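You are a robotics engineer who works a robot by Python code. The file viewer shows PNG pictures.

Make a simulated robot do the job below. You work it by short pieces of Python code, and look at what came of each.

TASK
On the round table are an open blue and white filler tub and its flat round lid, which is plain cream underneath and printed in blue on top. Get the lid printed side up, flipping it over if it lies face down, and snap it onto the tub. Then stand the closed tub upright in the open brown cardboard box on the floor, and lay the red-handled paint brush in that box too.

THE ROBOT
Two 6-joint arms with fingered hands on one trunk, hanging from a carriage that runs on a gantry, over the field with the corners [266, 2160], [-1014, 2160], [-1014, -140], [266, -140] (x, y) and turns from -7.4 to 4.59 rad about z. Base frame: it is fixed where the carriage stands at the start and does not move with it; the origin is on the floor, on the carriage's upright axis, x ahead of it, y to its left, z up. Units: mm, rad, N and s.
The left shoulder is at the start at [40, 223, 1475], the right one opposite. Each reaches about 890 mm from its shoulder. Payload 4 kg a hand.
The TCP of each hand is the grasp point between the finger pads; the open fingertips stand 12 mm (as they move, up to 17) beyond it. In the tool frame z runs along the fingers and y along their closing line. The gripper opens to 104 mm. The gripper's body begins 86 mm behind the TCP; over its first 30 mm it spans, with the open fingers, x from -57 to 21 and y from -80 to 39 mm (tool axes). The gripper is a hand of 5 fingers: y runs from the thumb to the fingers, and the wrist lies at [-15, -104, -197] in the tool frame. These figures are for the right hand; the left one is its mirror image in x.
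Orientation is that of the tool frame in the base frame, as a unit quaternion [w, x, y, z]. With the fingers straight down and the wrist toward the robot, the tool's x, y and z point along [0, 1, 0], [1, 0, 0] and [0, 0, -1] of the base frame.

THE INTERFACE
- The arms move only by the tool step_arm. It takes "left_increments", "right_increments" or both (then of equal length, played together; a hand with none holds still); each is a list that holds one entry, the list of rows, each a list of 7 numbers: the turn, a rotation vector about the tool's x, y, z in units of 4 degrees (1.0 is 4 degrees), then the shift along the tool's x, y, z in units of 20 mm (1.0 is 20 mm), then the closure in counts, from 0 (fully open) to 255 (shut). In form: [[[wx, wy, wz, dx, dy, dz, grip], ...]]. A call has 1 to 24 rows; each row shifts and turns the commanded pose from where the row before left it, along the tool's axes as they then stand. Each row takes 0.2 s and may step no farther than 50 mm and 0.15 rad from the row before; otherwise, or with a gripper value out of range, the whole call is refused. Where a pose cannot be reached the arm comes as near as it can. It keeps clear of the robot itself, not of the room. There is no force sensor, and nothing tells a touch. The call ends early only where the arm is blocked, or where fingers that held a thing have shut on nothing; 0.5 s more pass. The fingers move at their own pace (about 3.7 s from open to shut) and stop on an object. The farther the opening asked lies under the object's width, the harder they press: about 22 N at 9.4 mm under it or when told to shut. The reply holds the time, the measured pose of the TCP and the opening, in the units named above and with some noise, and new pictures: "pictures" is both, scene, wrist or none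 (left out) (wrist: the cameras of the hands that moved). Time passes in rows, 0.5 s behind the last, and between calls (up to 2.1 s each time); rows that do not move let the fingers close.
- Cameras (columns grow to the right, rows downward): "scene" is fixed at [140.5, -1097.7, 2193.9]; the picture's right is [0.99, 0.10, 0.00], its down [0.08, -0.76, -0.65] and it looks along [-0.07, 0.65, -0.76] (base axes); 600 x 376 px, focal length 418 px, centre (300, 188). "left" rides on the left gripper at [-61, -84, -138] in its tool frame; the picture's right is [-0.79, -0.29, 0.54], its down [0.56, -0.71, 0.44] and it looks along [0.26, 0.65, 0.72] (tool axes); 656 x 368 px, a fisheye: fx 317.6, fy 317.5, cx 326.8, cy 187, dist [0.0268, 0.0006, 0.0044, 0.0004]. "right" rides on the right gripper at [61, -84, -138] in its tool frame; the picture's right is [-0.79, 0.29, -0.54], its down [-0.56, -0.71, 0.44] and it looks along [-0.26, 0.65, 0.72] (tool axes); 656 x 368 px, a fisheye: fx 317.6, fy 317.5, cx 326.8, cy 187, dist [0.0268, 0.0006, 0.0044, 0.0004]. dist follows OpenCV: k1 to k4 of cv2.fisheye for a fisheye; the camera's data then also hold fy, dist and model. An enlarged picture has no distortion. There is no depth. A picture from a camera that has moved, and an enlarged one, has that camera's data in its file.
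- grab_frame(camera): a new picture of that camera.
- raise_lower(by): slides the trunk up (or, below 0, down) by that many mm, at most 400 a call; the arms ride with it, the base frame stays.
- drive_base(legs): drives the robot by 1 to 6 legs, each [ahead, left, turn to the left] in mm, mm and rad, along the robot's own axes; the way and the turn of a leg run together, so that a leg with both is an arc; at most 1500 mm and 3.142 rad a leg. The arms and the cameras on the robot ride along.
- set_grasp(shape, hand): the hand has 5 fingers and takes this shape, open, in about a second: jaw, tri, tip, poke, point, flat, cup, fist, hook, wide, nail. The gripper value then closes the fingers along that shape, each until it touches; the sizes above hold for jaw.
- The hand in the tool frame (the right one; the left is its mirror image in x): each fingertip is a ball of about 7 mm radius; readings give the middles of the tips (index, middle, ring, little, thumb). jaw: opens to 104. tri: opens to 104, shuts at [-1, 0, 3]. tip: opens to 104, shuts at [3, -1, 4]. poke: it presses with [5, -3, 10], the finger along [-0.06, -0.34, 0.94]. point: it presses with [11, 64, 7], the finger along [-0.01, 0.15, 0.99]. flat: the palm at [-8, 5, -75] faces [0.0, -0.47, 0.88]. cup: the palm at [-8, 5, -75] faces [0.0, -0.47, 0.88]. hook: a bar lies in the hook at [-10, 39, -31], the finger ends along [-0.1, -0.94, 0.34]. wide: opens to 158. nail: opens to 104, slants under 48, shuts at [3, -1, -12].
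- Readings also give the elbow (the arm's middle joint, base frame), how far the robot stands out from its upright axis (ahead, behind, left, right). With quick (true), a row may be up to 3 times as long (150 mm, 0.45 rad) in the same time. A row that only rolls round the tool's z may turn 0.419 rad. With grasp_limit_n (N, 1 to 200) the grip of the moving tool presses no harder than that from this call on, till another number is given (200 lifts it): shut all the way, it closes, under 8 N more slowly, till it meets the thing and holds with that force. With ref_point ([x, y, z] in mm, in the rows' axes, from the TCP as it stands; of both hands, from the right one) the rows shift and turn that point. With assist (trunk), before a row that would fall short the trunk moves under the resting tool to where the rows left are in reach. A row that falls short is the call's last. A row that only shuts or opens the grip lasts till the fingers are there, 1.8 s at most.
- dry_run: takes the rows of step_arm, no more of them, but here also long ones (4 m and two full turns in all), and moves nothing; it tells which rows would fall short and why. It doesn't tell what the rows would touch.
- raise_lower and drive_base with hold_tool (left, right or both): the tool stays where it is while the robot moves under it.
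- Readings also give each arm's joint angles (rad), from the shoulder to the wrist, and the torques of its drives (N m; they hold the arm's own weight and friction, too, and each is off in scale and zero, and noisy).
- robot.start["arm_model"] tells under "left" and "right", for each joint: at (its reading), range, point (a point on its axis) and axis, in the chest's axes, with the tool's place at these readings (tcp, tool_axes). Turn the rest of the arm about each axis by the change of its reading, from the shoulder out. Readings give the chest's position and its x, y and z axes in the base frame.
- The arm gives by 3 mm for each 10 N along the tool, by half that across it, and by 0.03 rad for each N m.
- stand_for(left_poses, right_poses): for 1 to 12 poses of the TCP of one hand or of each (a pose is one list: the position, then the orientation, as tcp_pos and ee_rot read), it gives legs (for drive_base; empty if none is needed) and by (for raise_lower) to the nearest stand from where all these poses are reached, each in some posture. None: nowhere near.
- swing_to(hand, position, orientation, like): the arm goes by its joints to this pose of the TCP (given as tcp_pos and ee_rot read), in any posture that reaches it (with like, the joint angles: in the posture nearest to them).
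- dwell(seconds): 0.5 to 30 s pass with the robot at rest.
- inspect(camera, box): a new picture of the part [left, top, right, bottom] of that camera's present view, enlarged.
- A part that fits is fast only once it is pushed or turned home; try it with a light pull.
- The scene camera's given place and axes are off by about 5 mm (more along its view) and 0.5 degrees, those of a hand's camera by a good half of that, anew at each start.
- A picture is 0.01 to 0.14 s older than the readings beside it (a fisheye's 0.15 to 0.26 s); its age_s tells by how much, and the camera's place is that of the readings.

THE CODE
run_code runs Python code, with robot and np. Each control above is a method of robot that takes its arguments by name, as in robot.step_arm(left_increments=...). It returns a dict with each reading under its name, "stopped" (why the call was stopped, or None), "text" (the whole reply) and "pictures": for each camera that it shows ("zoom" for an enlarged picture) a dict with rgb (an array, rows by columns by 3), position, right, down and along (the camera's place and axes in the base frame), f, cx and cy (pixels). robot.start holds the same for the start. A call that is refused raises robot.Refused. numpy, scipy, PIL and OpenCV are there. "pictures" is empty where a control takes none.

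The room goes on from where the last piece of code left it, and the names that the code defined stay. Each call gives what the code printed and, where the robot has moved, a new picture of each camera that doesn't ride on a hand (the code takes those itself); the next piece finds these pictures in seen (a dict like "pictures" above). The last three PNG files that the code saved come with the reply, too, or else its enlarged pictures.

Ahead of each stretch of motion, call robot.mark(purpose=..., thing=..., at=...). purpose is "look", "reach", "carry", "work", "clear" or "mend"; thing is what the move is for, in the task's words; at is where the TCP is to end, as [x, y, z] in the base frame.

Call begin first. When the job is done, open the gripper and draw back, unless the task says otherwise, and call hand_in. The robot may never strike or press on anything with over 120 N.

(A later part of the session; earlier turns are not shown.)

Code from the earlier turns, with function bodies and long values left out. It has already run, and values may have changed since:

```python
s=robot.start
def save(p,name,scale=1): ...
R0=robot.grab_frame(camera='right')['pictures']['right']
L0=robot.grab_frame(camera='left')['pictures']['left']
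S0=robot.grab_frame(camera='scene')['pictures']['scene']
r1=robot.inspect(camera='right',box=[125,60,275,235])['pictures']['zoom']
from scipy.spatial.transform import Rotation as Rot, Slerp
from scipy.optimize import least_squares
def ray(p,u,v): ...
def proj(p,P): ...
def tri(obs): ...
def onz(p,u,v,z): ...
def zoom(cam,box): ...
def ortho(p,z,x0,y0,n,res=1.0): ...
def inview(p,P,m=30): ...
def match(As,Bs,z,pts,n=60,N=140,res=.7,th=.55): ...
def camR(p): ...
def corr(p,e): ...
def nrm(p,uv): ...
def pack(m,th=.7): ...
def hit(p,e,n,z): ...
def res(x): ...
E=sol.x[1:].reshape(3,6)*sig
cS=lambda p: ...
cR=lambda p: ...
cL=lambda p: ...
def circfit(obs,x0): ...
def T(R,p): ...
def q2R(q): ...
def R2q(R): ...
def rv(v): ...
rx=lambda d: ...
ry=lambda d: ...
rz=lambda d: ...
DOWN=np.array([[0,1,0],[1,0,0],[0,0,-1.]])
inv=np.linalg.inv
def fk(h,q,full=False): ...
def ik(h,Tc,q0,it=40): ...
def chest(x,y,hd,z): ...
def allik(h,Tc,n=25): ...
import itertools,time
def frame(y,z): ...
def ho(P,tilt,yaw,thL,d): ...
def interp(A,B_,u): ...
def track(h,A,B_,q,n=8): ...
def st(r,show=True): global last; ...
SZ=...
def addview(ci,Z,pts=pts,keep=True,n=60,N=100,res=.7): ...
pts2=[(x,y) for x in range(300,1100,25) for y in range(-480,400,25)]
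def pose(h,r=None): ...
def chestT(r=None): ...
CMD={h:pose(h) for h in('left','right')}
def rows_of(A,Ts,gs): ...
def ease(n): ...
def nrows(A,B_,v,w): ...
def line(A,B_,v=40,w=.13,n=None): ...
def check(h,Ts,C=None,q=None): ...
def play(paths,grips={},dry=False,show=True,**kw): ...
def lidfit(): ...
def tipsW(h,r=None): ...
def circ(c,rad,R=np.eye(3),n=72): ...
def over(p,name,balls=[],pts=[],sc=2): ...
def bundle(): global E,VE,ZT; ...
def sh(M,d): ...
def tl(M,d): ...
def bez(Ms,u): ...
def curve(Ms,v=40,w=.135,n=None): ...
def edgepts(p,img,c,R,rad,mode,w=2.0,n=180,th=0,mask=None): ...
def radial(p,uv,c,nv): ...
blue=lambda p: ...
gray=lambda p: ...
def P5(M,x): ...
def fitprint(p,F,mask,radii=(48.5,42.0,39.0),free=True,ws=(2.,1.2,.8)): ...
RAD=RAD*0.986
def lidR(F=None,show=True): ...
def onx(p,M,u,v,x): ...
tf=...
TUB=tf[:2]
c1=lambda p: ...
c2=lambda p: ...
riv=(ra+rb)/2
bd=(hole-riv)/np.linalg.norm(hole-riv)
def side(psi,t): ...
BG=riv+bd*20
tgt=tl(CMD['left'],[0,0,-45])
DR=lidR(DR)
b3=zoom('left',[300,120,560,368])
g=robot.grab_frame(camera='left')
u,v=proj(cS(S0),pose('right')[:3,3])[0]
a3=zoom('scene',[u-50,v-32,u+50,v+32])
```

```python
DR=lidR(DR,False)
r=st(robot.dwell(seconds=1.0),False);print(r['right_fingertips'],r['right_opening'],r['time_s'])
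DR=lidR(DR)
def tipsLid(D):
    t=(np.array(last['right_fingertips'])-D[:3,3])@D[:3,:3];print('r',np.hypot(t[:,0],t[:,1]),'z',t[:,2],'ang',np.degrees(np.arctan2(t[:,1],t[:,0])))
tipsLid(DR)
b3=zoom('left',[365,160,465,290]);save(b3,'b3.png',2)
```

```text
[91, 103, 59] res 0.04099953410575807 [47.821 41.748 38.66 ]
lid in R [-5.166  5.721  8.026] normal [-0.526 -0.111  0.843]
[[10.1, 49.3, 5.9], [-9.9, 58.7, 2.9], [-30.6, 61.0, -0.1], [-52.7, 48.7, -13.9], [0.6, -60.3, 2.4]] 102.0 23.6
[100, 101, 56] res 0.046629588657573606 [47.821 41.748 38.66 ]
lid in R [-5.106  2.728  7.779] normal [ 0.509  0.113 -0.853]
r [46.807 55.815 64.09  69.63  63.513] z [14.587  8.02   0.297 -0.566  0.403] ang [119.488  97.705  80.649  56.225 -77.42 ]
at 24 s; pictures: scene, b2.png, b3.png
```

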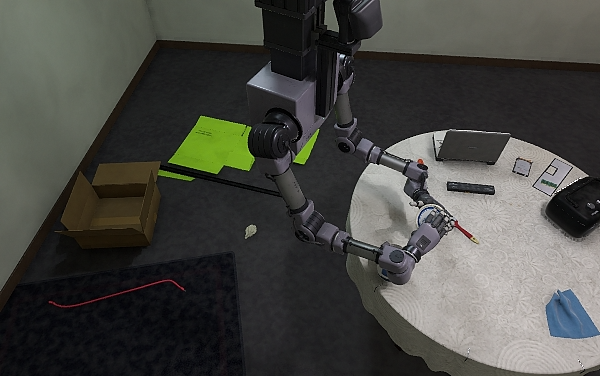

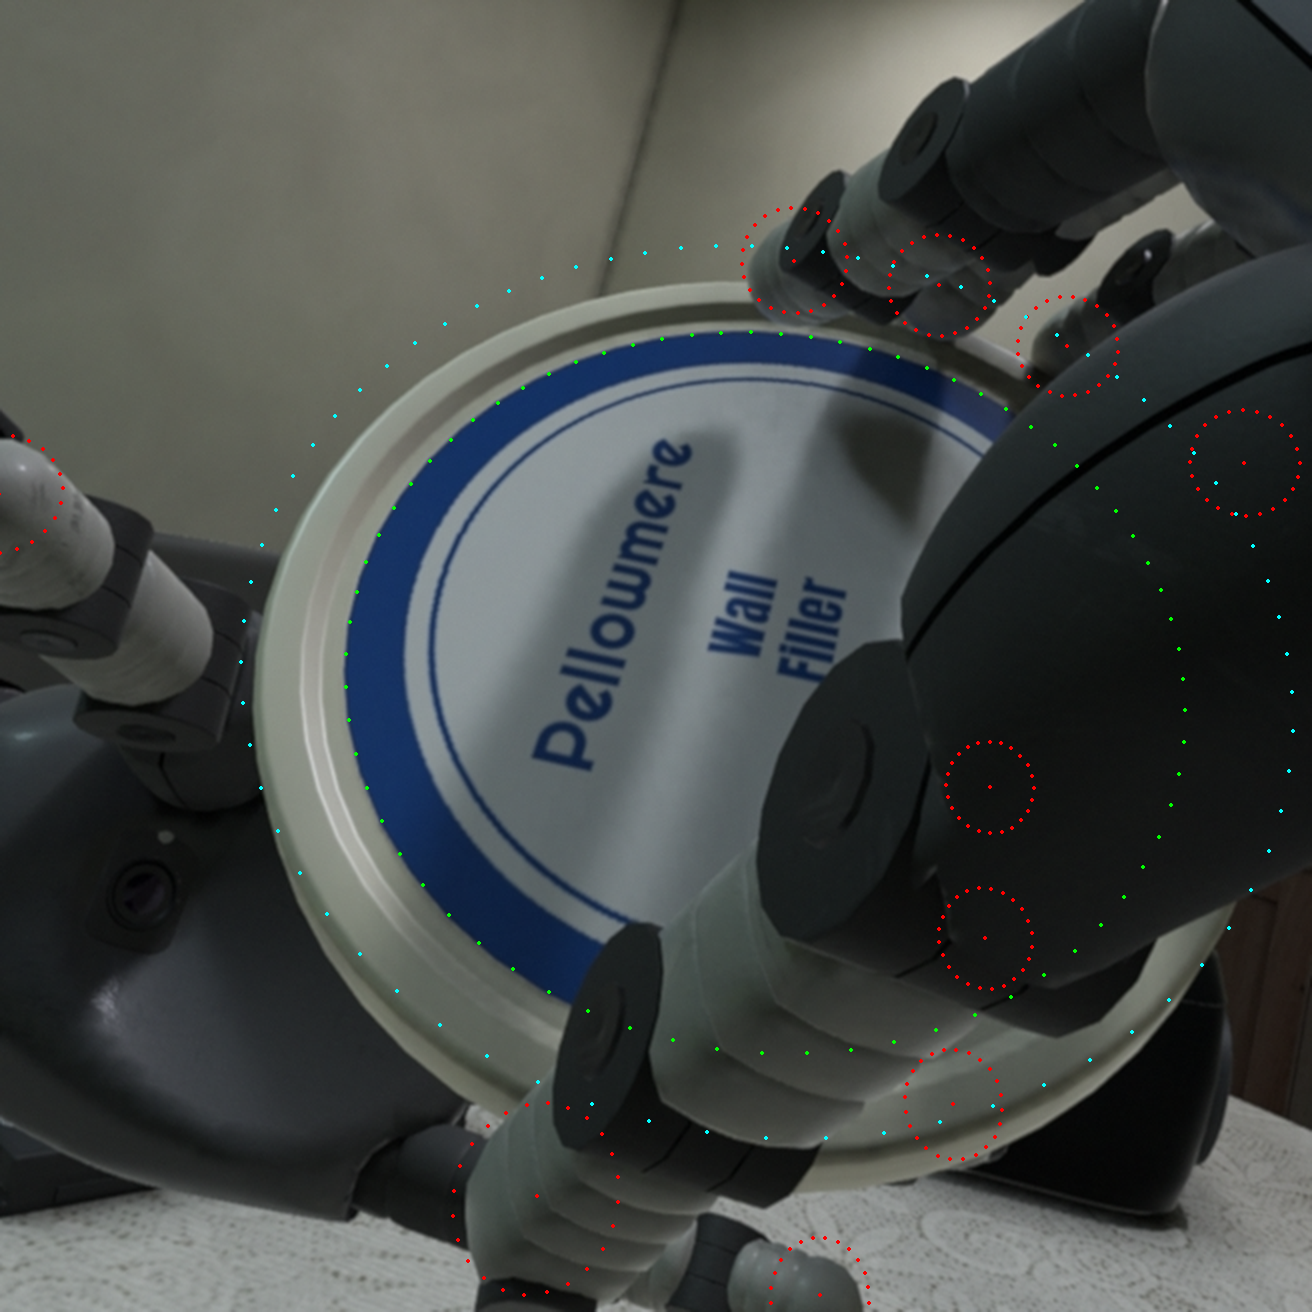

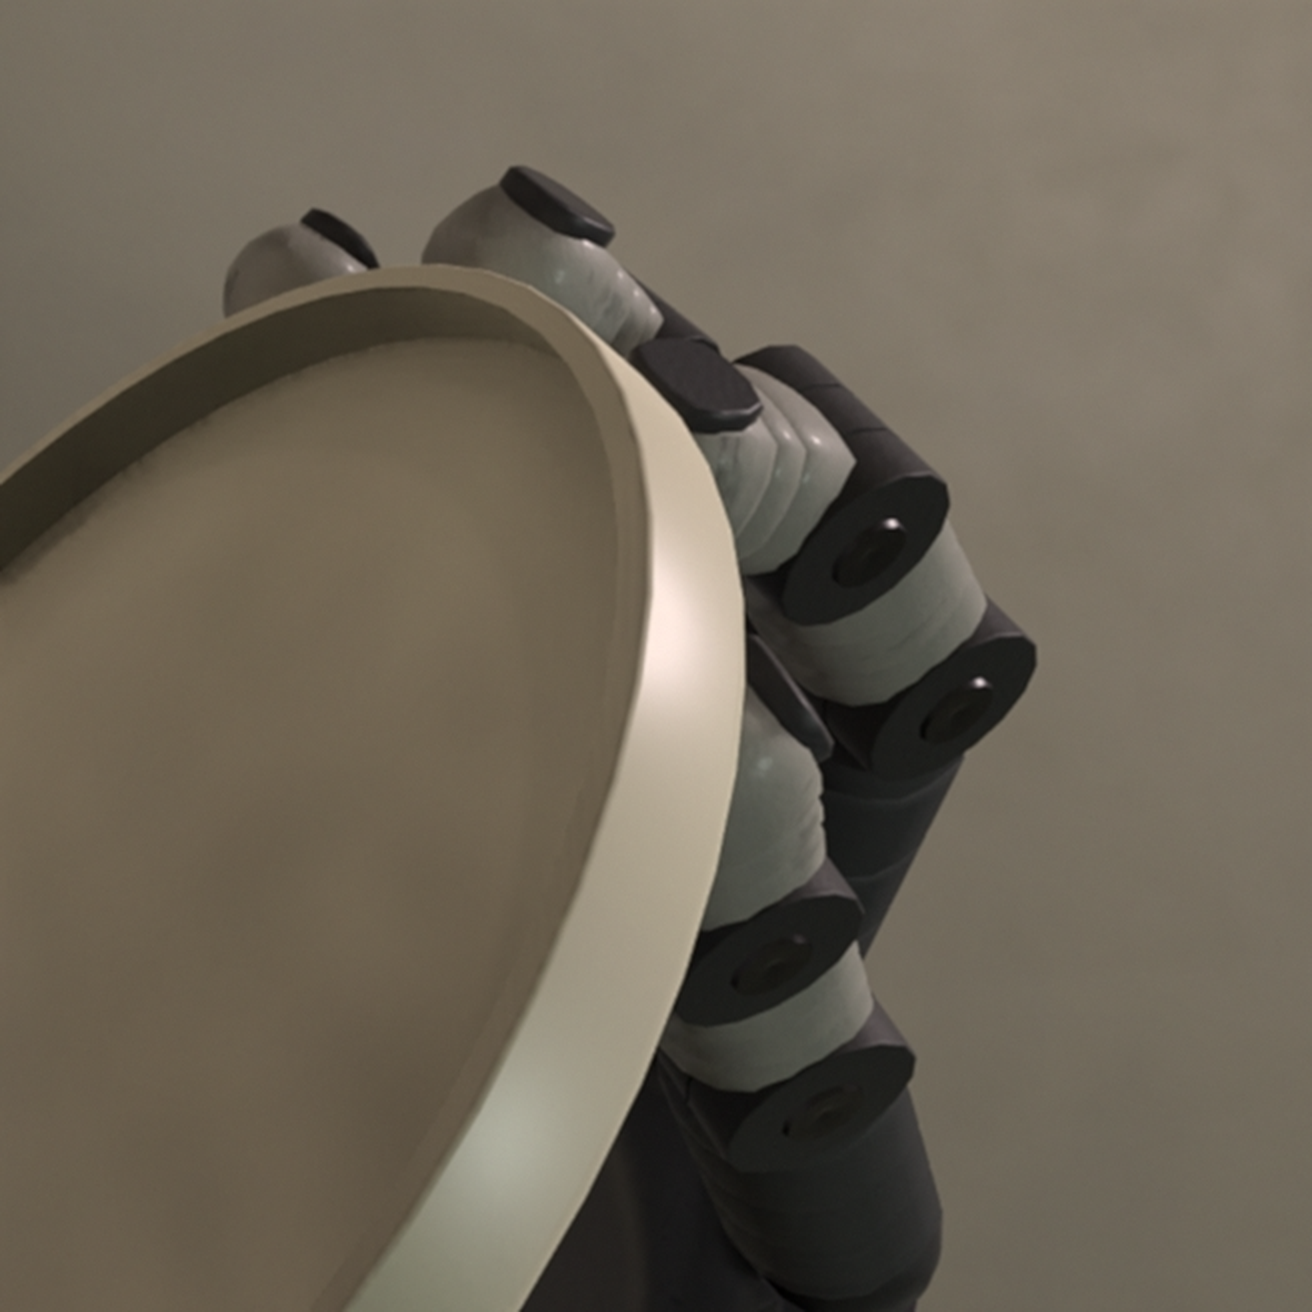

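```python
def fixn(D):
    n=D[:3,2]*np.sign(D[2,2]);return T(frame([0,1,0],n),D[:3,3])
_l=lidR
def lidR(F,show=True):
    MR=pose('right');b=zoom('right',[190,130,420,368]);pa=cR(b)
    FR,_=fitprint(pa,MR@F,None,RAD,False,ws=(3,2,1,.8));D=fixn(inv(MR)@FR);FR=MR@D;print('lid in R',D[:3,3],'normal',D[:3,2])
    if show: over(pa,'b2.png',tipsW('right'),[circ(FR[:3,3],RAD[0],FR[:3,:3]),circ(tl(FR,[0,0,7.5])[:3,3],57.5,FR[:3,:3])])
    return D
DR=fixn(DR)
r=st(robot.dwell(seconds=1.0),False);print(r['right_fingertips'],r['right_opening'],r['time_s'])
DR=lidR(DR);tipsLid(DR)
for B in [(0,0,-.4,1356),(0,0,-.25,1356),(0,0,-.1,1356)]:
    Ci=inv(chest(*B));print(B)
    for k in (0,15,30,45,60): print(' place',k,ik('right',Ci@T(rz(k)@DOWN,[*TUB,885])@inv(DR),last['right_joint angles'])[:2])
print(pose('right')@DR)
```

```text
[[10.1, 47.5, 5.6], [-9.7, 59.2, 4.5], [-30.9, 60.9, -1.4], [-52.7, 48.7, -13.9], [1.3, -59.0, 2.1]] 103.5 24.6
[99, 107, 59] res 0.041420260658938446 [47.821 41.748 38.66 ]
lid in R [-5.162  4.282  8.344] normal [-0.528 -0.113  0.841]
r [43.308 54.789 62.944 68.744 63.899] z [-15.254  -7.04   -0.996   1.382  -1.52 ] ang [ 74.647  96.169 115.38  139.263 -88.07 ]
(0, 0, -0.4, 1356)
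 place 0 (array([ 0.002, -0.092,  0.   ,  1.888,  0.658, -1.343, -0.23 ]), np.float64(1.9364991320729704e-06))
 place 15 (array([ 0.121, -0.024,  0.   ,  1.765,  0.827, -1.504, -0.389]), np.float64(4.52767471357162e-07))
 place 30 (array([ 0.252, -0.007,  0.   ,  1.605,  0.918, -1.677, -0.567]), np.float64(2.2244398663867725e-05))
 place 45 (array([ 0.39 , -0.027,  0.   ,  1.411,  0.928, -1.845, -0.762]), np.float64(2.7060598787270393e-05))
 place 60 (array([ 0.531, -0.07 ,  0.   ,  1.184,  0.863, -1.985, -0.982]), np.float64(6.924227815626232e-05))
(0, 0, -0.25, 1356)
 place 0 (array([-0.123,  0.106,  0.   ,  1.999,  0.747, -1.194, -0.067]), np.float64(8.084113354085196e-06))
 place 15 (array([-0.01 ,  0.185,  0.   ,  1.892,  0.96 , -1.348, -0.254]), np.float64(5.31414586682929e-07))
 place 30 (array([ 0.121,  0.2  ,  0.   ,  1.749,  1.084, -1.542, -0.448]), np.float64(4.500444207346942e-05))
 place 45 (array([ 0.259,  0.17 ,  0.   ,  1.582,  1.114, -1.752, -0.643]), np.float64(2.2078114529052408e-05))
 place 60 (array([ 0.395,  0.112,  0.   ,  1.396,  1.062, -1.948, -0.85 ]), np.float64(1.4311484937340112e-05))
(0, 0, -0.1, 1356)
 place 0 (array([-0.29 ,  0.327,  0.   ,  2.088,  0.8  , -0.971,  0.121]), np.float64(1.5488680182621428e-07))
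 place 15 (array([-0.185,  0.428,  0.   ,  1.995,  1.082, -1.103, -0.118]), np.float64(3.849253104057378e-06))
 place 30 (array([-0.049,  0.445,  0.   ,  1.867,  1.255, -1.316, -0.348]), np.float64(8.356252647704853e-05))
 place 45 (array([ 0.098,  0.402,  0.   ,  1.718,  1.313, -1.57 , -0.551]), np.float64(6.442447384674939e-05))
 place 60 (array([ 0.242,  0.328,  0.   ,  1.56 ,  1.28 , -1.822, -0.742]), np.float64(4.445313606940601e-05))
[[  -0.497    0.547    0.674  486.844]
 [   0.867    0.284    0.409 -201.131]
 [   0.032    0.788   -0.615 1017.029]
 [   0.       0.       0.       1.   ]]
at 25 s; pictures: scene, b2.png
```

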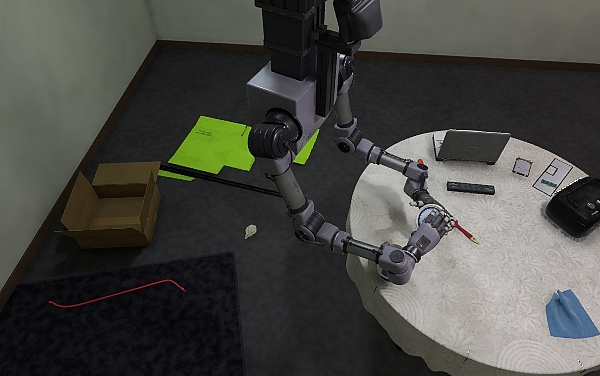

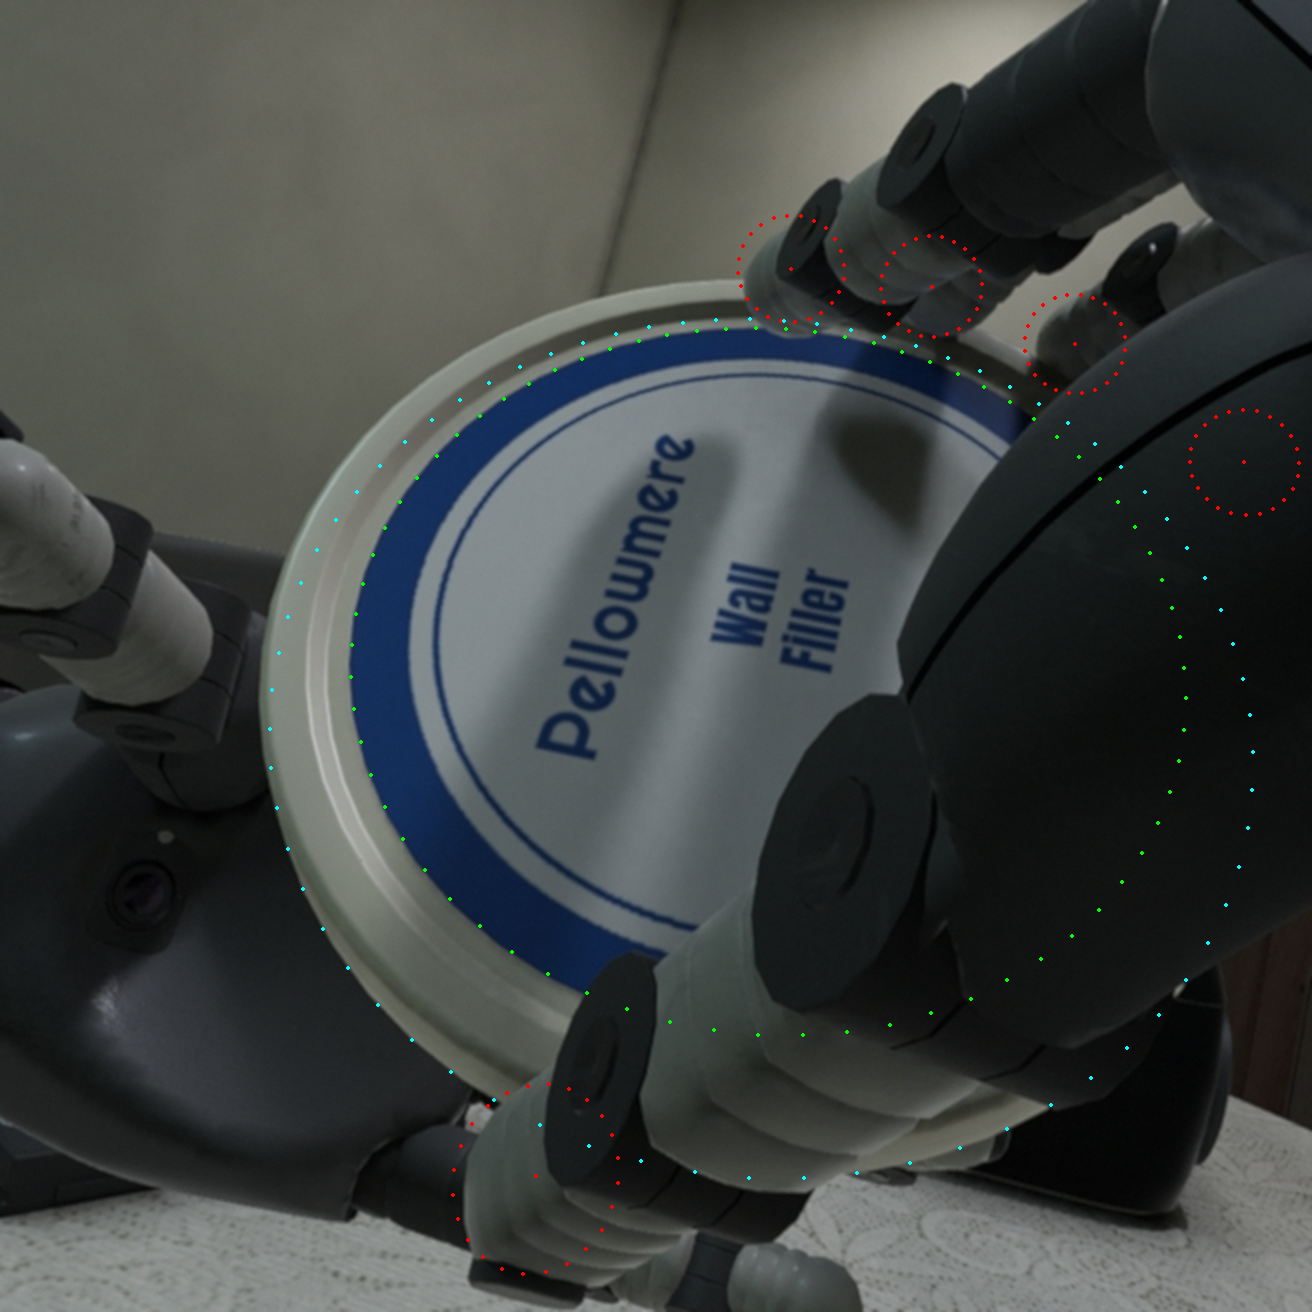

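```python
def camT(p): return T(camR(p),p['position'])
MOUNT={'left':inv(pose('left',s))@camT(L0),'right':inv(pose('right',s))@camT(R0)}
def fakecam(h,M):
    C=M@MOUNT[h];p=dict(L0);p['position']=C[:3,3];p['right'],p['down'],p['along']=C[:3,:3].T;return p
Ci=inv(chestT());out=[]
RB=rz(43.5)@DOWN
for x,y,z,yaw,roll in itertools.product((480,520,560,600),(-110,-70,-30),(830,880,930),(-90,-75,-60,-45,-30),(0,20,40,60)):
    M=T(rz(yaw)@rx(-roll)@DOWN,[x,y,z]);uv=proj(fakecam('left',M),circ([*TUB,862],60,n=12))
    if uv[:,1].min()<8 or uv[:,0].max()>640 or uv[:,1].max()>360 or uv[:,0].min()<350: continue
    q,e,m=ik('left',Ci@M,[.4,-.1,0,1.1,.8,-1,-.5])
    if e>1e-3 or q[1]<-.15: continue
    c=np.degrees(Rot.from_matrix(CMD['left'][:3,:3].T@M[:3,:3]).magnitude()+Rot.from_matrix(RB.T@M[:3,:3]).magnitude())
    out.append((round(c),x,y,z,yaw,roll,uv.mean(0).round(),fakecam('left',M)['position'].round(),q))
print(np.degrees(Rot.from_matrix(CMD['left'][:3,:3].T@RB).magnitude()))
for o in sorted(out,key=lambda o:o[0])[:40]: print(*o)
```

```text
123.49522512450399
148 480 -110 830 -30 60 [524. 230.] [451.  10. 952.] [ 0.081  0.062  0.     1.443  1.177 -1.018 -0.125]
148 480 -110 880 -30 60 [485. 265.] [ 451.   10. 1002.] [ 0.045  0.06   0.     1.638  1.091 -1.084  0.043]
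148 480 -110 930 -30 60 [451. 293.] [ 451.   10. 1052.] [ 0.035  0.059  0.     1.8    1.026 -1.158  0.19 ]
148 480 -70 830 -30 60 [527. 213.] [451.  50. 952.] [ 0.038  0.157  0.     1.48   1.276 -1.022 -0.133]
148 480 -70 880 -30 60 [493. 246.] [ 451.   50. 1002.] [-0.     0.171  0.     1.675  1.201 -1.067  0.041]
148 480 -70 930 -30 60 [462. 273.] [ 451.   50. 1052.] [-0.014  0.188  0.     1.838  1.146 -1.12   0.199]
148 480 -30 830 -30 60 [530. 200.] [451.  90. 952.] [-0.002  0.256  0.     1.499  1.387 -1.017 -0.156]
148 480 -30 880 -30 60 [499. 231.] [ 451.   90. 1002.] [-0.045  0.288  0.     1.695  1.325 -1.038  0.024]
148 480 -30 930 -30 60 [471. 257.] [ 451.   90. 1052.] [-0.064  0.327  0.     1.859  1.28  -1.063  0.19 ]
148 520 -110 830 -30 60 [555. 261.] [491.  10. 952.] [ 0.204  0.093  0.     1.286  1.228 -1.021 -0.168]
148 520 -110 880 -30 60 [514. 293.] [ 491.   10. 1002.] [ 0.159  0.095  0.     1.498  1.14  -1.08   0.012]
148 520 -70 830 -30 60 [555. 241.] [491.  50. 952.] [ 0.161  0.179  0.     1.325  1.317 -1.036 -0.178]
148 520 -70 880 -30 60 [519. 272.] [ 491.   50. 1002.] [ 0.116  0.195  0.     1.535  1.243 -1.077  0.006]
148 520 -70 930 -30 60 [487. 297.] [ 491.   50. 1052.] [ 0.098  0.214  0.     1.704  1.189 -1.126  0.168]
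148 520 -30 830 -30 60 [555. 225.] [491.  90. 952.] [ 0.124  0.268  0.     1.344  1.417 -1.045 -0.2  ]
148 520 -30 880 -30 60 [523. 254.] [ 491.   90. 1002.] [ 0.075  0.3    0.     1.555  1.358 -1.065 -0.014]
148 520 -30 930 -30 60 [493. 279.] [ 491.   90. 1052.] [ 0.052  0.337  0.     1.725  1.315 -1.09   0.153]
148 560 -110 830 -30 60 [583. 290.] [531.  10. 952.] [ 0.344  0.118  0.     1.086  1.285 -1.024 -0.244]
148 560 -70 830 -30 60 [581. 268.] [531.  50. 952.] [ 0.301  0.196  0.     1.13   1.361 -1.052 -0.251]
148 560 -70 880 -30 60 [544. 296.] [ 531.   50. 1002.] [ 0.241  0.212  0.     1.369  1.284 -1.09  -0.05 ]
148 560 -30 830 -30 60 [579. 250.] [531.  90. 952.] [ 0.266  0.275  0.     1.15   1.446 -1.075 -0.271]
148 560 -30 880 -30 60 [546. 277.] [ 531.   90. 1002.] [ 0.203  0.305  0.     1.388  1.386 -1.094 -0.071]
148 560 -30 930 -30 60 [515. 300.] [ 531.   90. 1052.] [ 0.175  0.34   0.     1.571  1.345 -1.12   0.1  ]
148 600 -70 830 -30 60 [604. 293.] [571.  50. 952.] [ 0.482  0.208  0.     0.848  1.413 -1.069 -0.377]
148 600 -30 830 -30 60 [600. 273.] [571.  90. 952.] [ 0.446  0.278  0.     0.876  1.477 -1.107 -0.39 ]
148 600 -30 880 -30 60 [567. 299.] [ 571.   90. 1002.] [ 0.349  0.306  0.     1.182  1.411 -1.124 -0.153]
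158 480 -110 830 -30 40 [563. 180.] [427. -31. 975.] [ 0.038 -0.092  0.     1.623  0.635 -1.077 -0.044]
158 480 -110 880 -30 40 [530. 223.] [ 427.  -31. 1025.] [ 0.034 -0.112  0.     1.78   0.577 -1.204  0.048]
158 480 -110 930 -30 40 [502. 256.] [ 427.  -31. 1075.] [ 0.052 -0.134  0.     1.914  0.531 -1.335  0.129]
158 480 -70 830 -30 40 [569. 157.] [427.   9. 975.] [-0.009  0.01   0.     1.68   0.732 -1.08  -0.032]
158 480 -70 880 -30 40 [540. 198.] [ 427.    9. 1025.] [-0.015  0.006  0.     1.837  0.682 -1.196  0.076]
158 480 -70 930 -30 40 [514. 231.] [ 427.    9. 1075.] [ 0.002  0.002  0.     1.973  0.648 -1.317  0.174]
158 480 -30 830 -30 40 [573. 139.] [427.  49. 975.] [-0.056  0.123  0.     1.721  0.838 -1.063 -0.023]
158 480 -30 880 -30 40 [548. 177.] [ 427.   49. 1025.] [-0.066  0.137  0.     1.88   0.797 -1.162  0.102]
158 480 -30 930 -30 40 [525. 210.] [ 427.   49. 1075.] [-0.053  0.156  0.     2.018  0.774 -1.265  0.219]
158 520 -110 880 -30 40 [567. 249.] [ 467.  -31. 1025.] [ 0.139 -0.055  0.     1.658  0.63  -1.18   0.053]
158 520 -110 930 -30 40 [535. 279.] [ 467.  -31. 1075.] [ 0.154 -0.067  0.     1.794  0.589 -1.304  0.143]
158 520 -70 880 -30 40 [574. 221.] [ 467.    9. 1025.] [ 0.092  0.053  0.     1.715  0.731 -1.179  0.07 ]
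158 520 -70 930 -30 40 [545. 252.] [ 467.    9. 1075.] [ 0.105  0.056  0.     1.852  0.7   -1.293  0.174]
158 520 -30 880 -30 40 [579. 199.] [ 467.   49. 1025.] [ 0.043  0.171  0.     1.756  0.841 -1.157  0.084]
at 25 s; pictures: none, as the robot has not moved
```

```python
RLID=rz(20)@DOWN
Hov=T(RLID,[*TUB,881])@inv(DR)
Lw=T(rz(-30)@rx(-60)@DOWN,[540,-65,860])
pr=curve([CMD['right'],sh(interp(CMD['right'],Hov,.8),[-8,-8,45]),Hov],v=22,w=.09)
pl=curve([CMD['left'],sh(interp(CMD['left'],Lw,.4),[5,45,15]),Lw],n=len(pr))
check('right',pr);check('left',pl)
def handpts(h,M):
    t=np.array(last[h+'_fingertips']);b=np.array([0,0,-90]);P=np.concatenate([t*(1-u)+b*u for u in (0,.3,.6,1)]);return P@M[:3,:3].T+M[:3,3]
for A,B_ in zip(pr,pl):
    F=A@DR;c=circ(tl(F,[0,0,7.5])[:3,3],58,F[:3,:3]);P=np.r_[c,handpts('right',A)]
    print(round(np.linalg.norm(P[:,None]-handpts('left',B_)[None],axis=2).min()),round(c[:,2].min()),end='; ')
d=play({'right':pr,'left':pl},dry=True)
if 'every row' in d['text']:
    robot.mark(purpose='carry',thing='lid',at=[float(x) for x in Hov[:3,3].round()])
    r=play({'right':pr,'left':pl})
    DR=lidR(DR);tipsLid(DR);print(pose('right')@DR)
    R3=robot.grab_frame(camera='right')['pictures']['right'];save(R3,'r.png',2)
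    L3=robot.grab_frame(camera='left')['pictures']['left'];save(L3,'l.png',2)
```

```text
right rows 13 margin 0.385 err 0.0 [ 0.162 -0.016  0.     1.705  0.864 -1.554 -0.457]
left rows 13 margin 0.463 err 0.0 [ 0.188  0.209  0.     1.378  1.303 -1.067 -0.093]
41 966; 50 962; 68 957; 86 952; 104 946; 121 940; 136 933; 150 925; 164 916; 176 905; 186 890; 192 879; 194 874; every row is in reach
left fingertips at the last pose, as now bent (base frame): [[606.0, -103.0, 874.0], [611.0, -93.0, 854.0], [619.0, -80.0, 836.0], [628.0, -52.0, 823.0], [477.0, -21.0, 863.0]]
right fingertips at the last pose, as now bent (base frame): [[423.0, -233.0, 895.0], [441.0, -245.0, 888.0], [451.0, -263.0, 881.0], [447.0, -292.0, 880.0], [327.0, -278.0, 882.0]]
right pos [ 381.6 -259.8  891.1] err [-0.85  -0.836  0.835] rot err deg [ 0.095 -0.086  0.025] open 99.6 
 tips [[10.1, 49.1, 5.5], [-9.7, 61.4, 2.5], [-30.8, 61.3, -1.4], [-52.7, 48.7, -13.9], [0.8, -57.4, 2.1]] 
 q [0.166, -0.014, 0.0, 1.703, 0.869, -1.555, -0.457] tau [12.7, -0.07, -0.33, 6.89, 0.29, 0.33, -0.09]
left pos [540.8 -64.7 857.8] err [ 0.8  0.3 -2.2] rot err deg [ 0.099 -0.059  0.114] open 135.6 
 tips [[-13.1, 74.7, -6.9], [10.3, 75.0, -5.7], [32.9, 74.3, -9.5], [57.8, 68.9, -29.8], [-0.3, -77.2, -6.8]] 
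 q [0.19, 0.209, 0.0, 1.374, 1.302, -1.063, -0.093] tau [13.22, 3.74, -0.44, 6.74, 0.31, 0.23, 0.34]
stopped None t 27.7 chest [0.5, -0.7, 1356.3] ["left joints allow a turn about the tool's z of: [0.698, -2.443]", "right joints allow a turn about the tool's z of: [0.524, -1.047]"]
[102, 100, 53] res 0.053856175125098105 [47.821 41.748 38.66 ]
lid in R [-5.98   2.74   7.641] normal [-0.536 -0.109  0.837]
r [46.625 58.36  64.239 68.957 60.749] z [-15.446  -8.682  -0.629   2.011  -1.74 ] ang [ 74.591  95.807 113.659 137.65  -87.431]
[[  -0.341    0.94     0.009  385.538]
 [   0.94     0.342   -0.005 -259.42 ]
 [  -0.008    0.006   -1.     881.827]
 [   0.       0.       0.       1.   ]]
at 28 s; pictures: scene, b2.png, r.png, l.png
```

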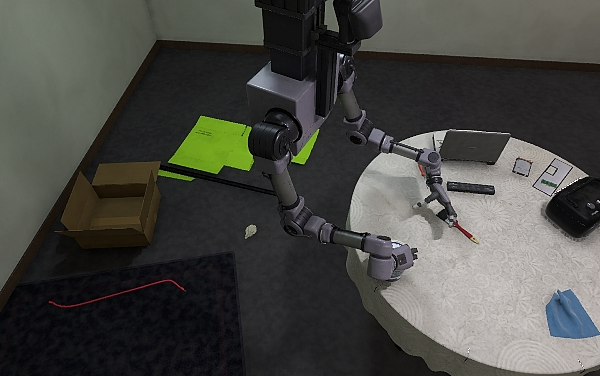

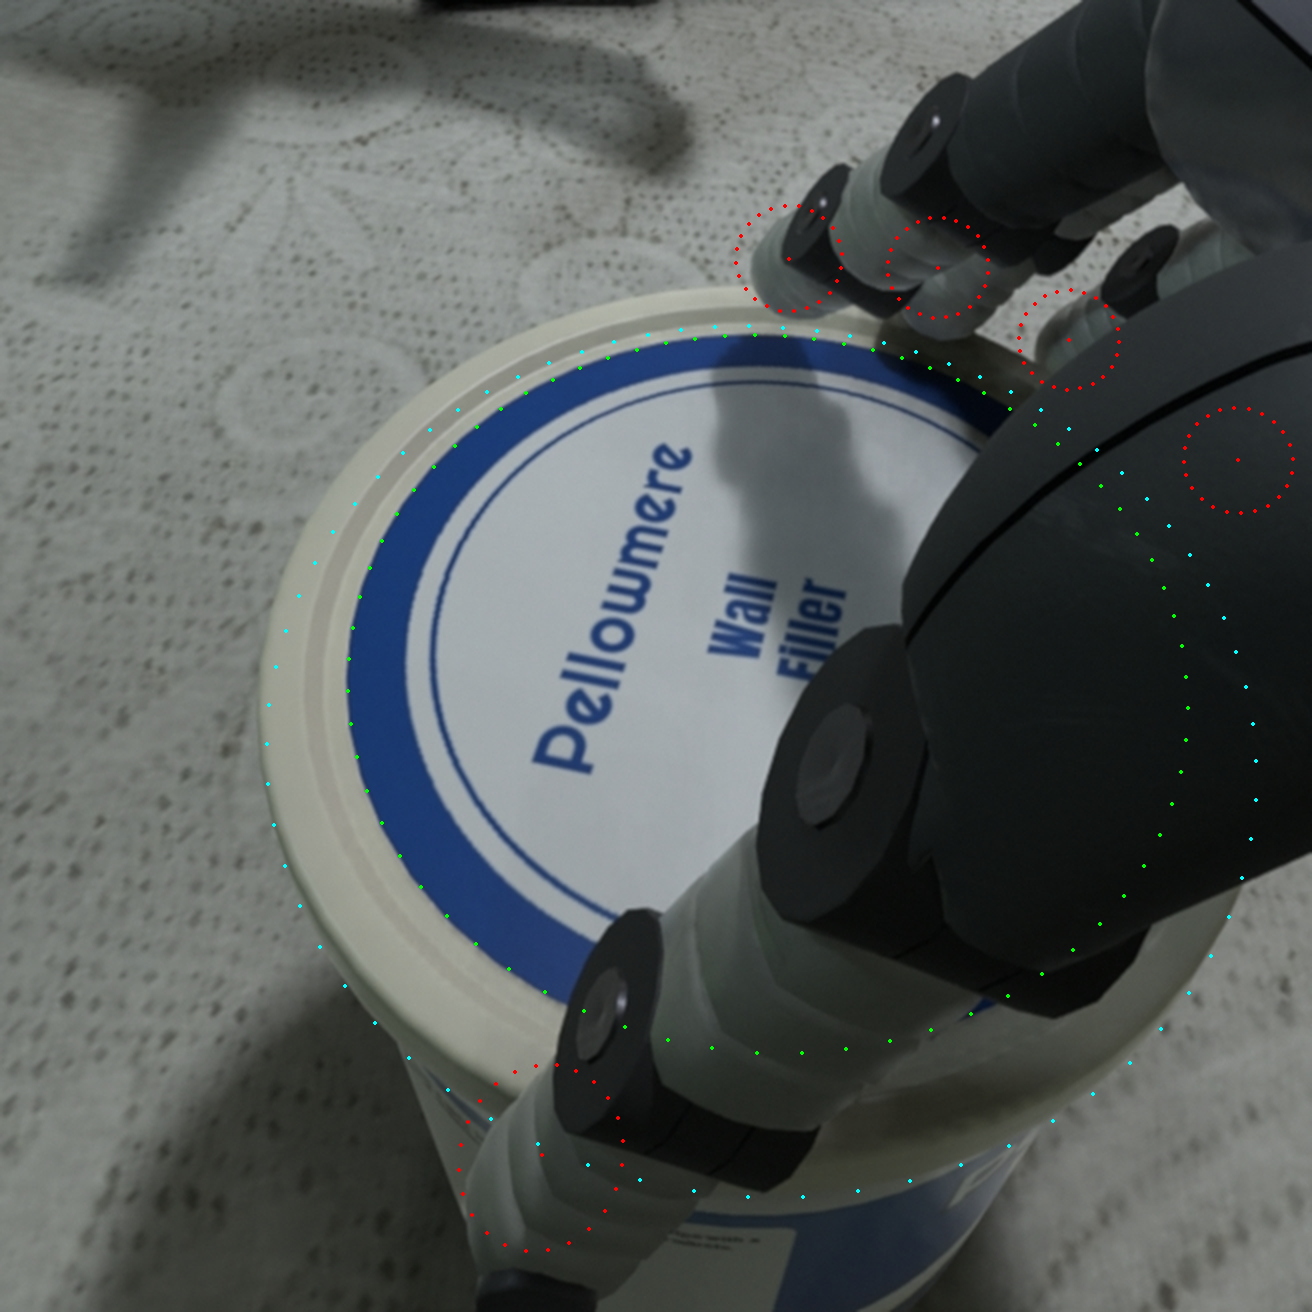

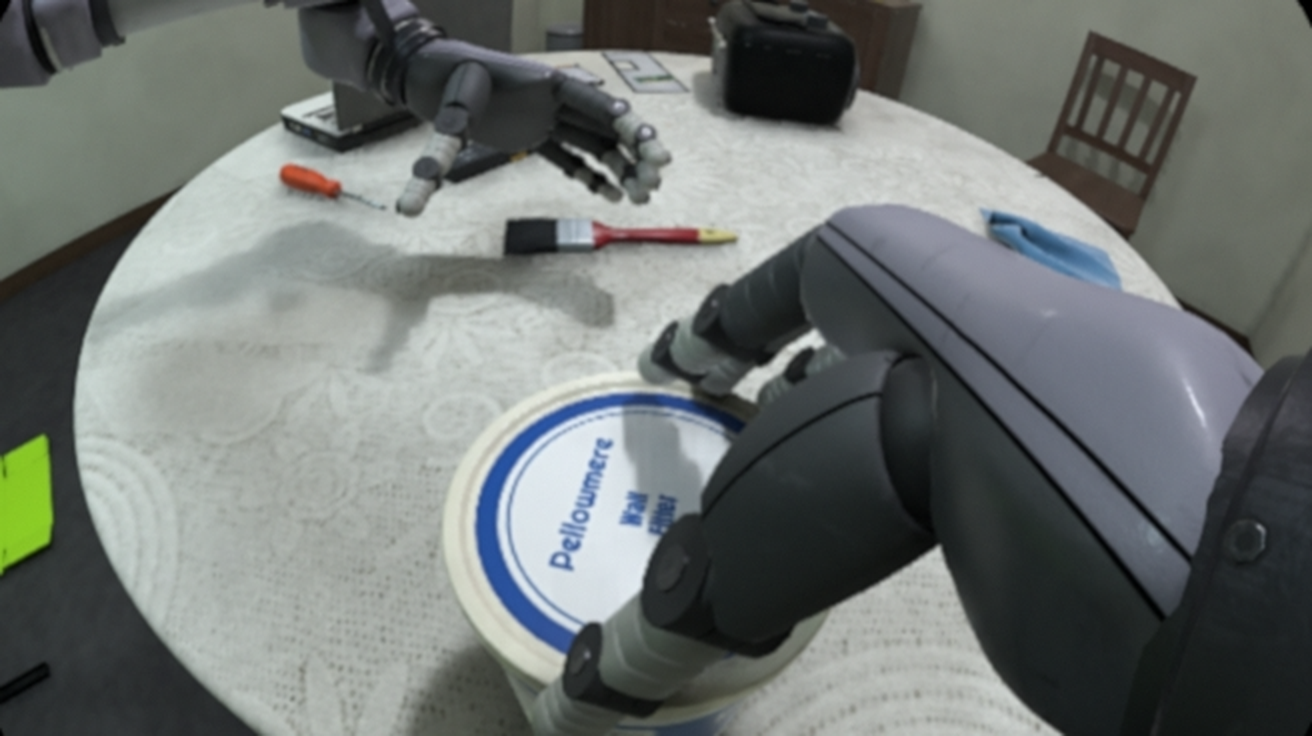

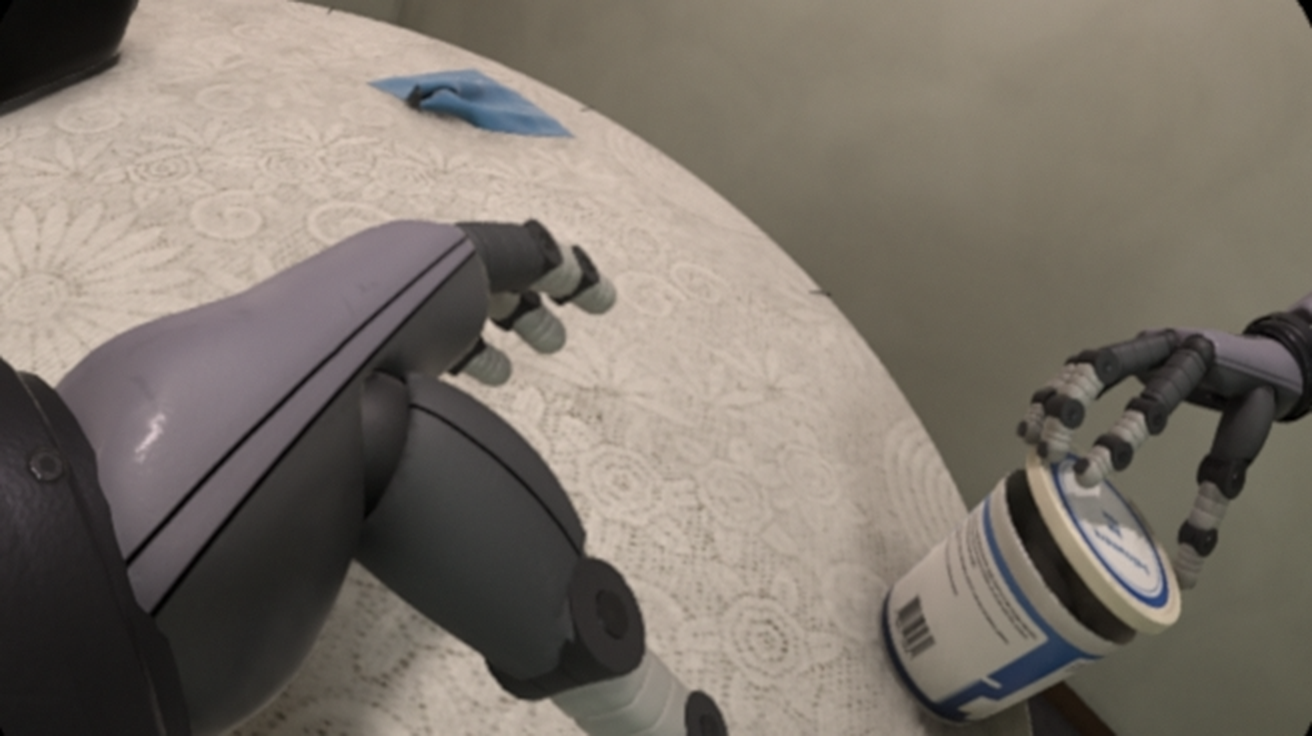

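```python
RZ3=[zoom('right',[x,y,x+120,y+120]) for x,y in [(40,130),(60,240),(140,130),(140,240),(240,60),(340,40),(410,248),(480,60)]]
LZ3=[zoom('left',[x,y,x+120,y+120]) for x,y in [(0,40),(100,10),(220,30),(290,140),(330,245),(390,180)]]
addview(1,RZ3,pts2);addview(2,LZ3,pts2);bundle()
c1=lambda p:corr(p,E[1]+VE[0]);cR3=lambda p:corr(p,E[1]+VE[4]);cL3=lambda p:corr(p,E[2]+VE[5])
b3=zoom('left',[490,205,605,335]);pl3=cL3(b3)
# tub rim, refined on edges
obs=[cS(SZ[1]),c1(r1)]
x=tf.copy()
for w in (2,1):
    U=[edgepts(p,gray(p),x[:3],np.eye(3),x[3]-.4,'ridge',w,th=4) for p in obs]
    so=least_squares(lambda x:np.concatenate([radial(p,u,x[:3],np.array([0,0,1.]))-x[3]+.4 for p,u in zip(obs,U)]),x,loss='cauchy',f_scale=.2);x=so.x;print(x,[len(u) for u in U],np.median(abs(so.fun)))
tf=x
b=zoom('right',[190,130,420,368]);F,_=fitprint(cR3(b),pose('right')@DR,None,RAD,False,ws=(3,2,1,.8));F=T(frame(RLID[:,1],F[:3,2]*-np.sign(F[2,2])),F[:3,3]);print(F)
over(pl3,'b3.png',[],[circ(tf[:3],tf[3]),circ(tl(F,[0,0,7.5])[:3,3],57.5,F[:3,:3]),circ(F[:3,3],RAD[0],F[:3,:3])])
over(c1(r1),'a1.png',[],[circ(tf[:3],tf[3])])
```

```text
291 [-0.836 -5.666  0.   ] [5.095 2.438 0.   ]
285 [-1.602  1.53   0.   ] [2.15  2.953 0.   ]
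ZT 750.783943045883 0.6000254192864104 med res 0.047637813341776504
[[-4.837  0.154  5.398  0.643 -6.618 -2.18 ]
 [-0.641  1.247  1.756 -0.352  0.871 -2.489]
 [ 4.419 -1.915 -2.879 -3.005  7.309 -5.97 ]]
[[1.304 0.72  1.9   0.228 0.713 0.816]
 [0.501 0.451 0.704 1.313 1.444 1.515]
 [0.404 0.395 0.57  0.968 1.058 1.196]]
[[-0.356 -0.851  1.536 -0.226 -0.07   0.17 ]
 [-1.012  1.297 -1.343  0.182 -0.727  1.603]
 [ 1.548 -0.892  1.34  -0.146  0.024  0.222]
 [ 0.501  0.183 -0.331 -0.372 -0.478  0.616]
 [-0.684 -0.704 -1.383  1.364 -0.609 -0.539]
 [-1.049 -1.896  0.153  0.965  1.534 -2.725]]
[ 387.533 -256.89   858.189   54.671] [177, 158] 0.11798153038828618
[ 387.49  -256.925  858.118   54.641] [121, 122] 0.0769075877328177
[101, 100, 53] res 0.044327956007983005 [47.821 41.748 38.66 ]
[[  -0.342    0.94     0.014  384.345]
 [   0.94     0.342   -0.002 -258.927]
 [  -0.006    0.013   -1.     883.586]
 [   0.       0.       0.       1.   ]]
at 28 s; pictures: b3.png, a1.png
```

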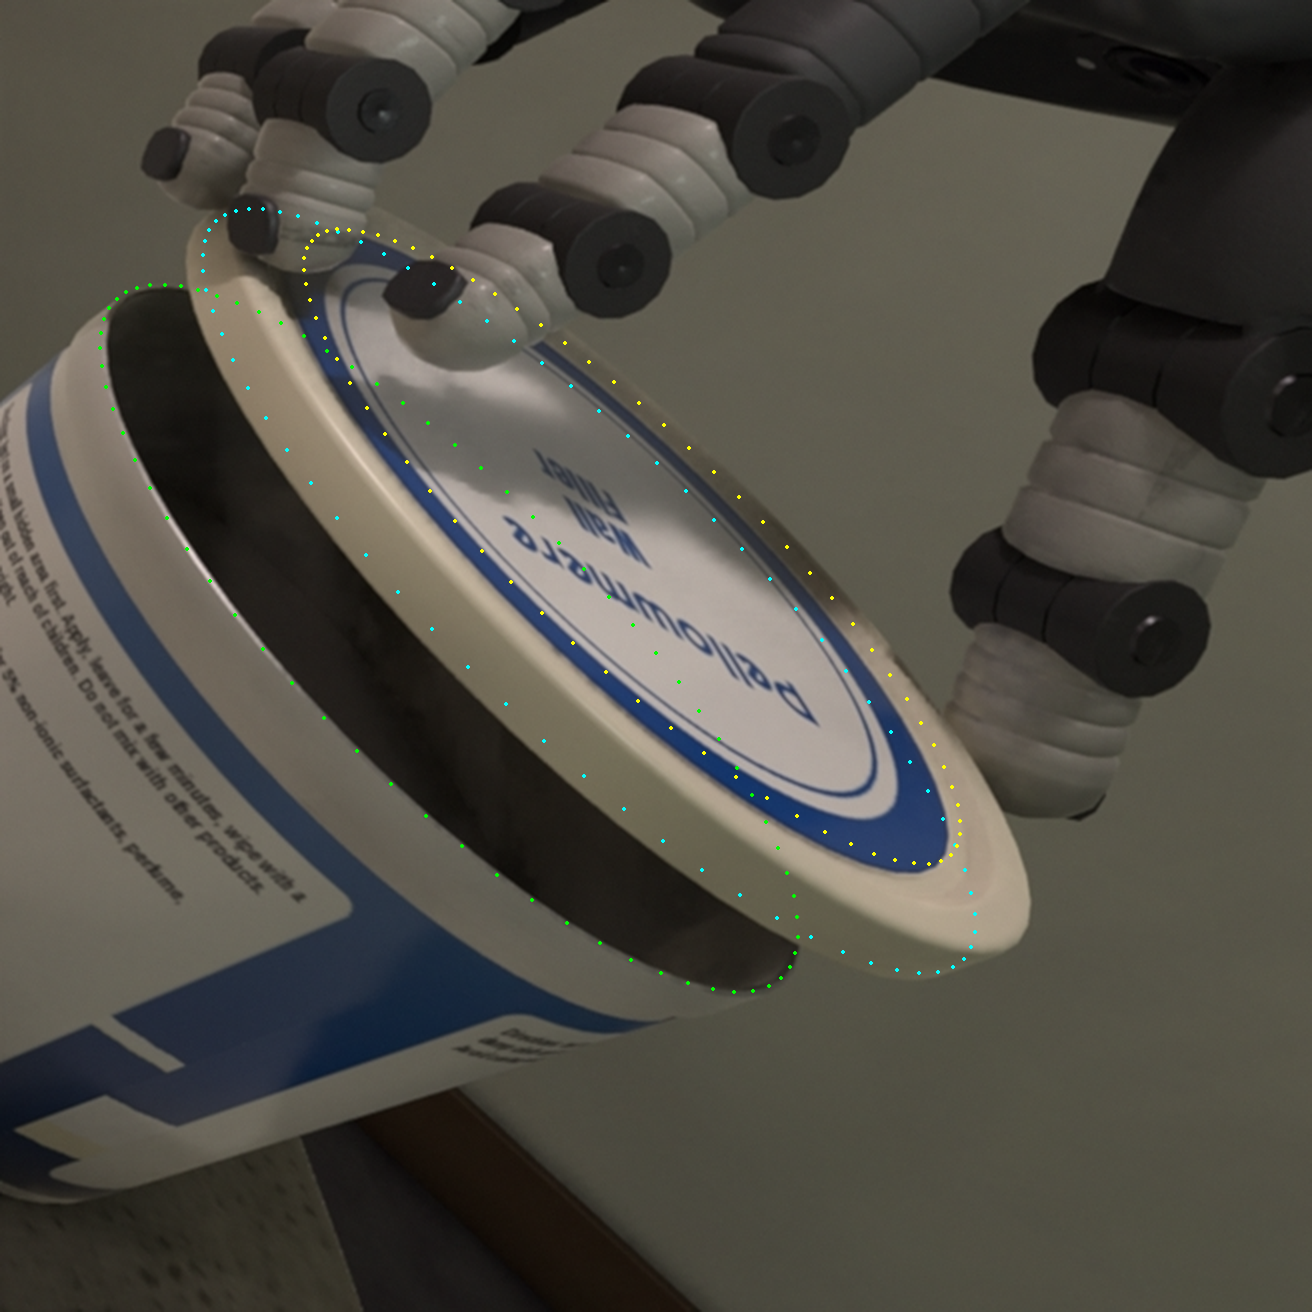

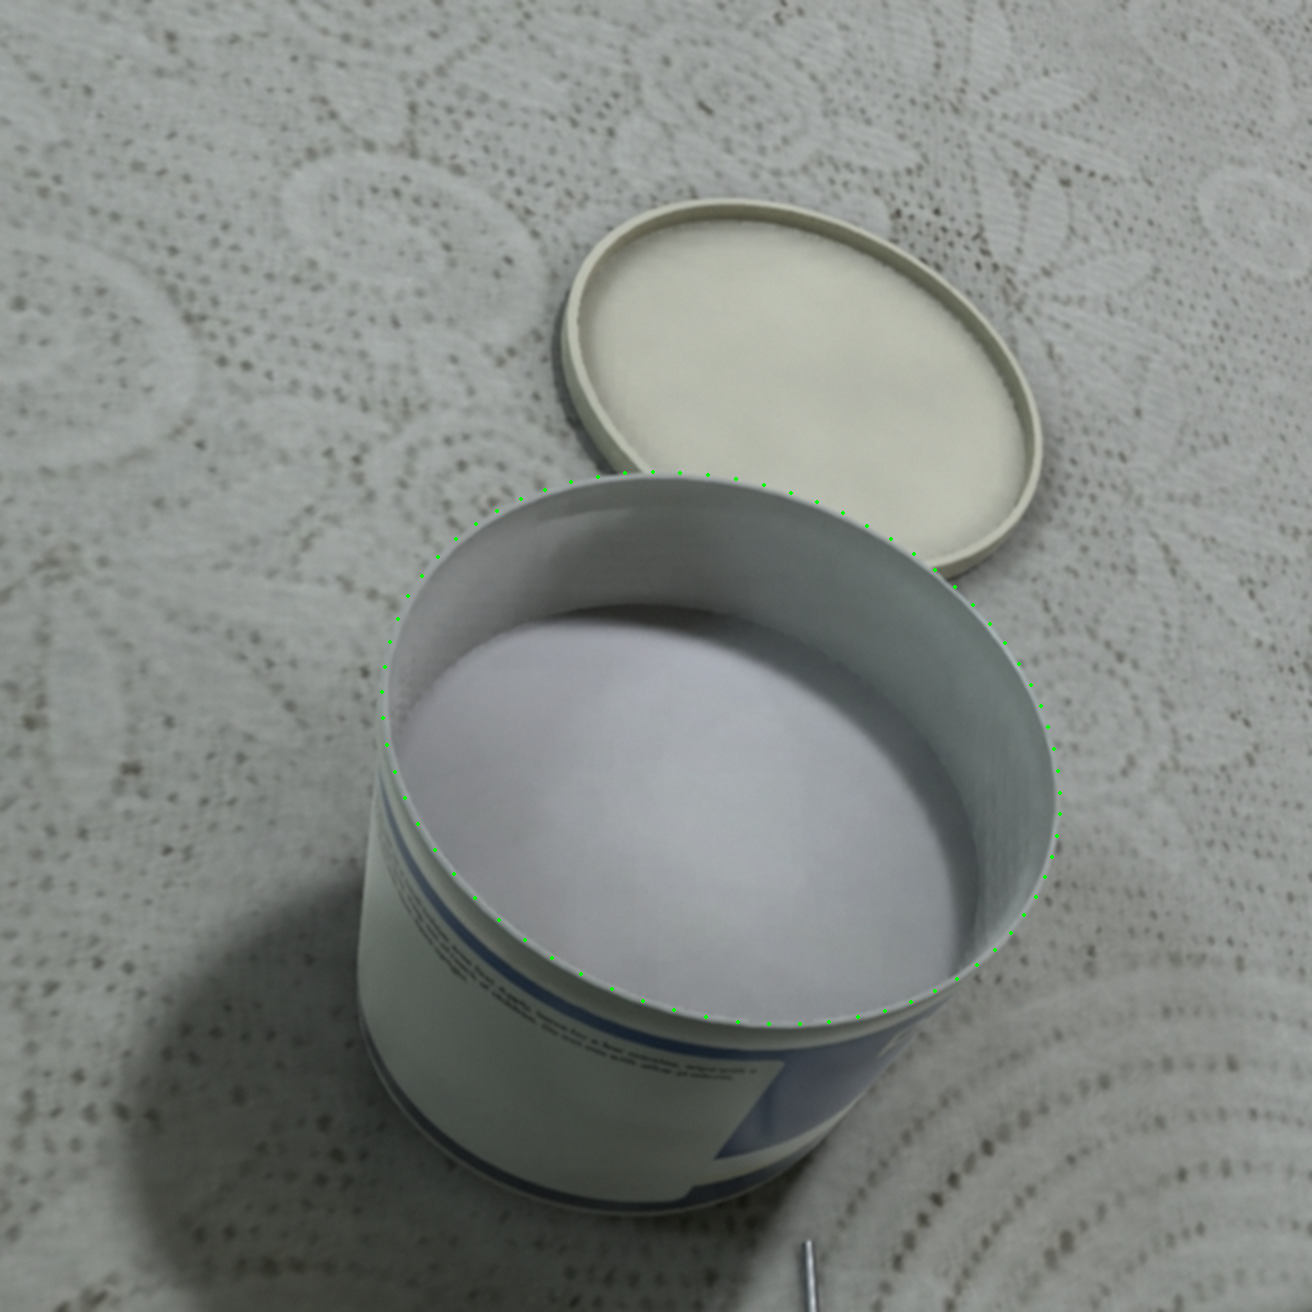

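```python
def fit2(ps,F,free=False,ws=(3,2,1,.8)):
    global RAD
    imgs=[blue(p) for p in ps];rad=RAD.copy()
    for w in ws:
        U=[(p,k,edgepts(p,img,F[:3,3],F[:3,:3],rad[k],m,w,th=t)) for p,img in zip(ps,imgs) for k,m,t in zip(range(3),('down','up','ridge'),(18,18,8))]
        U=[u for u in U if len(u[2])]
        def f(x):
            M=P5(F,x*[1,1,1,.01,.01,1]);return np.concatenate([radial(p,u,M[:3,3],M[:3,2])-rad[k]*(1+x[5]*.01*free) for p,k,u in U]+[x[5:]*.01])
        s_=least_squares(f,np.zeros(6),loss='cauchy',f_scale=.2);F=P5(F,s_.x*[1,1,1,.01,.01,1]);rad=rad*(1+s_.x[5]*.01*free)
    if free: RAD=rad
    print([len(u[2]) for u in U],'res',round(np.median(abs(s_.fun)),3),rad,'lid',F[:3,3],'n',F[:3,2],'off',F[:3,3]-tf[:3]);return F
pb=cR3(b);k=1.009
F1=T(F[:3,:3],pb['position']+(F[:3,3]-pb['position'])*k);RAD=RAD*k
F1=fit2([pb,pl3],F1,True)
sk=np.array([(187,270),(300,520),(520,755),(800,945),(915,979)])/2
for dz in (7,7.5,8,8.5,9): M=tl(F1,[0,0,dz]);print(dz,radial(pl3,sk,M[:3,3],M[:3,2]))
over(pl3,'b3.png',[],[circ(tf[:3],tf[3]),circ(tl(F1,[0,0,8])[:3,3],57.5,F1[:3,:3]),circ(F1[:3,3],RAD[0],F1[:3,:3])])
```

```text
[102, 100, 58, 96, 112, 20] res 0.114 [48.282 42.15  39.033] lid [ 385.217 -258.274  882.061] n [ 0.014 -0.003 -1.   ] off [-2.273 -1.349 23.943]
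7 [58.311 63.215 62.09  58.329 58.051]
7.5 [57.78  62.027 60.921 57.679 57.913]
8 [57.278 60.84  59.756 57.053 57.81 ]
8.5 [56.805 59.656 58.593 56.454 57.745]
9 [56.363 58.473 57.434 55.882 57.716]
at 28 s; pictures: b3.png
```

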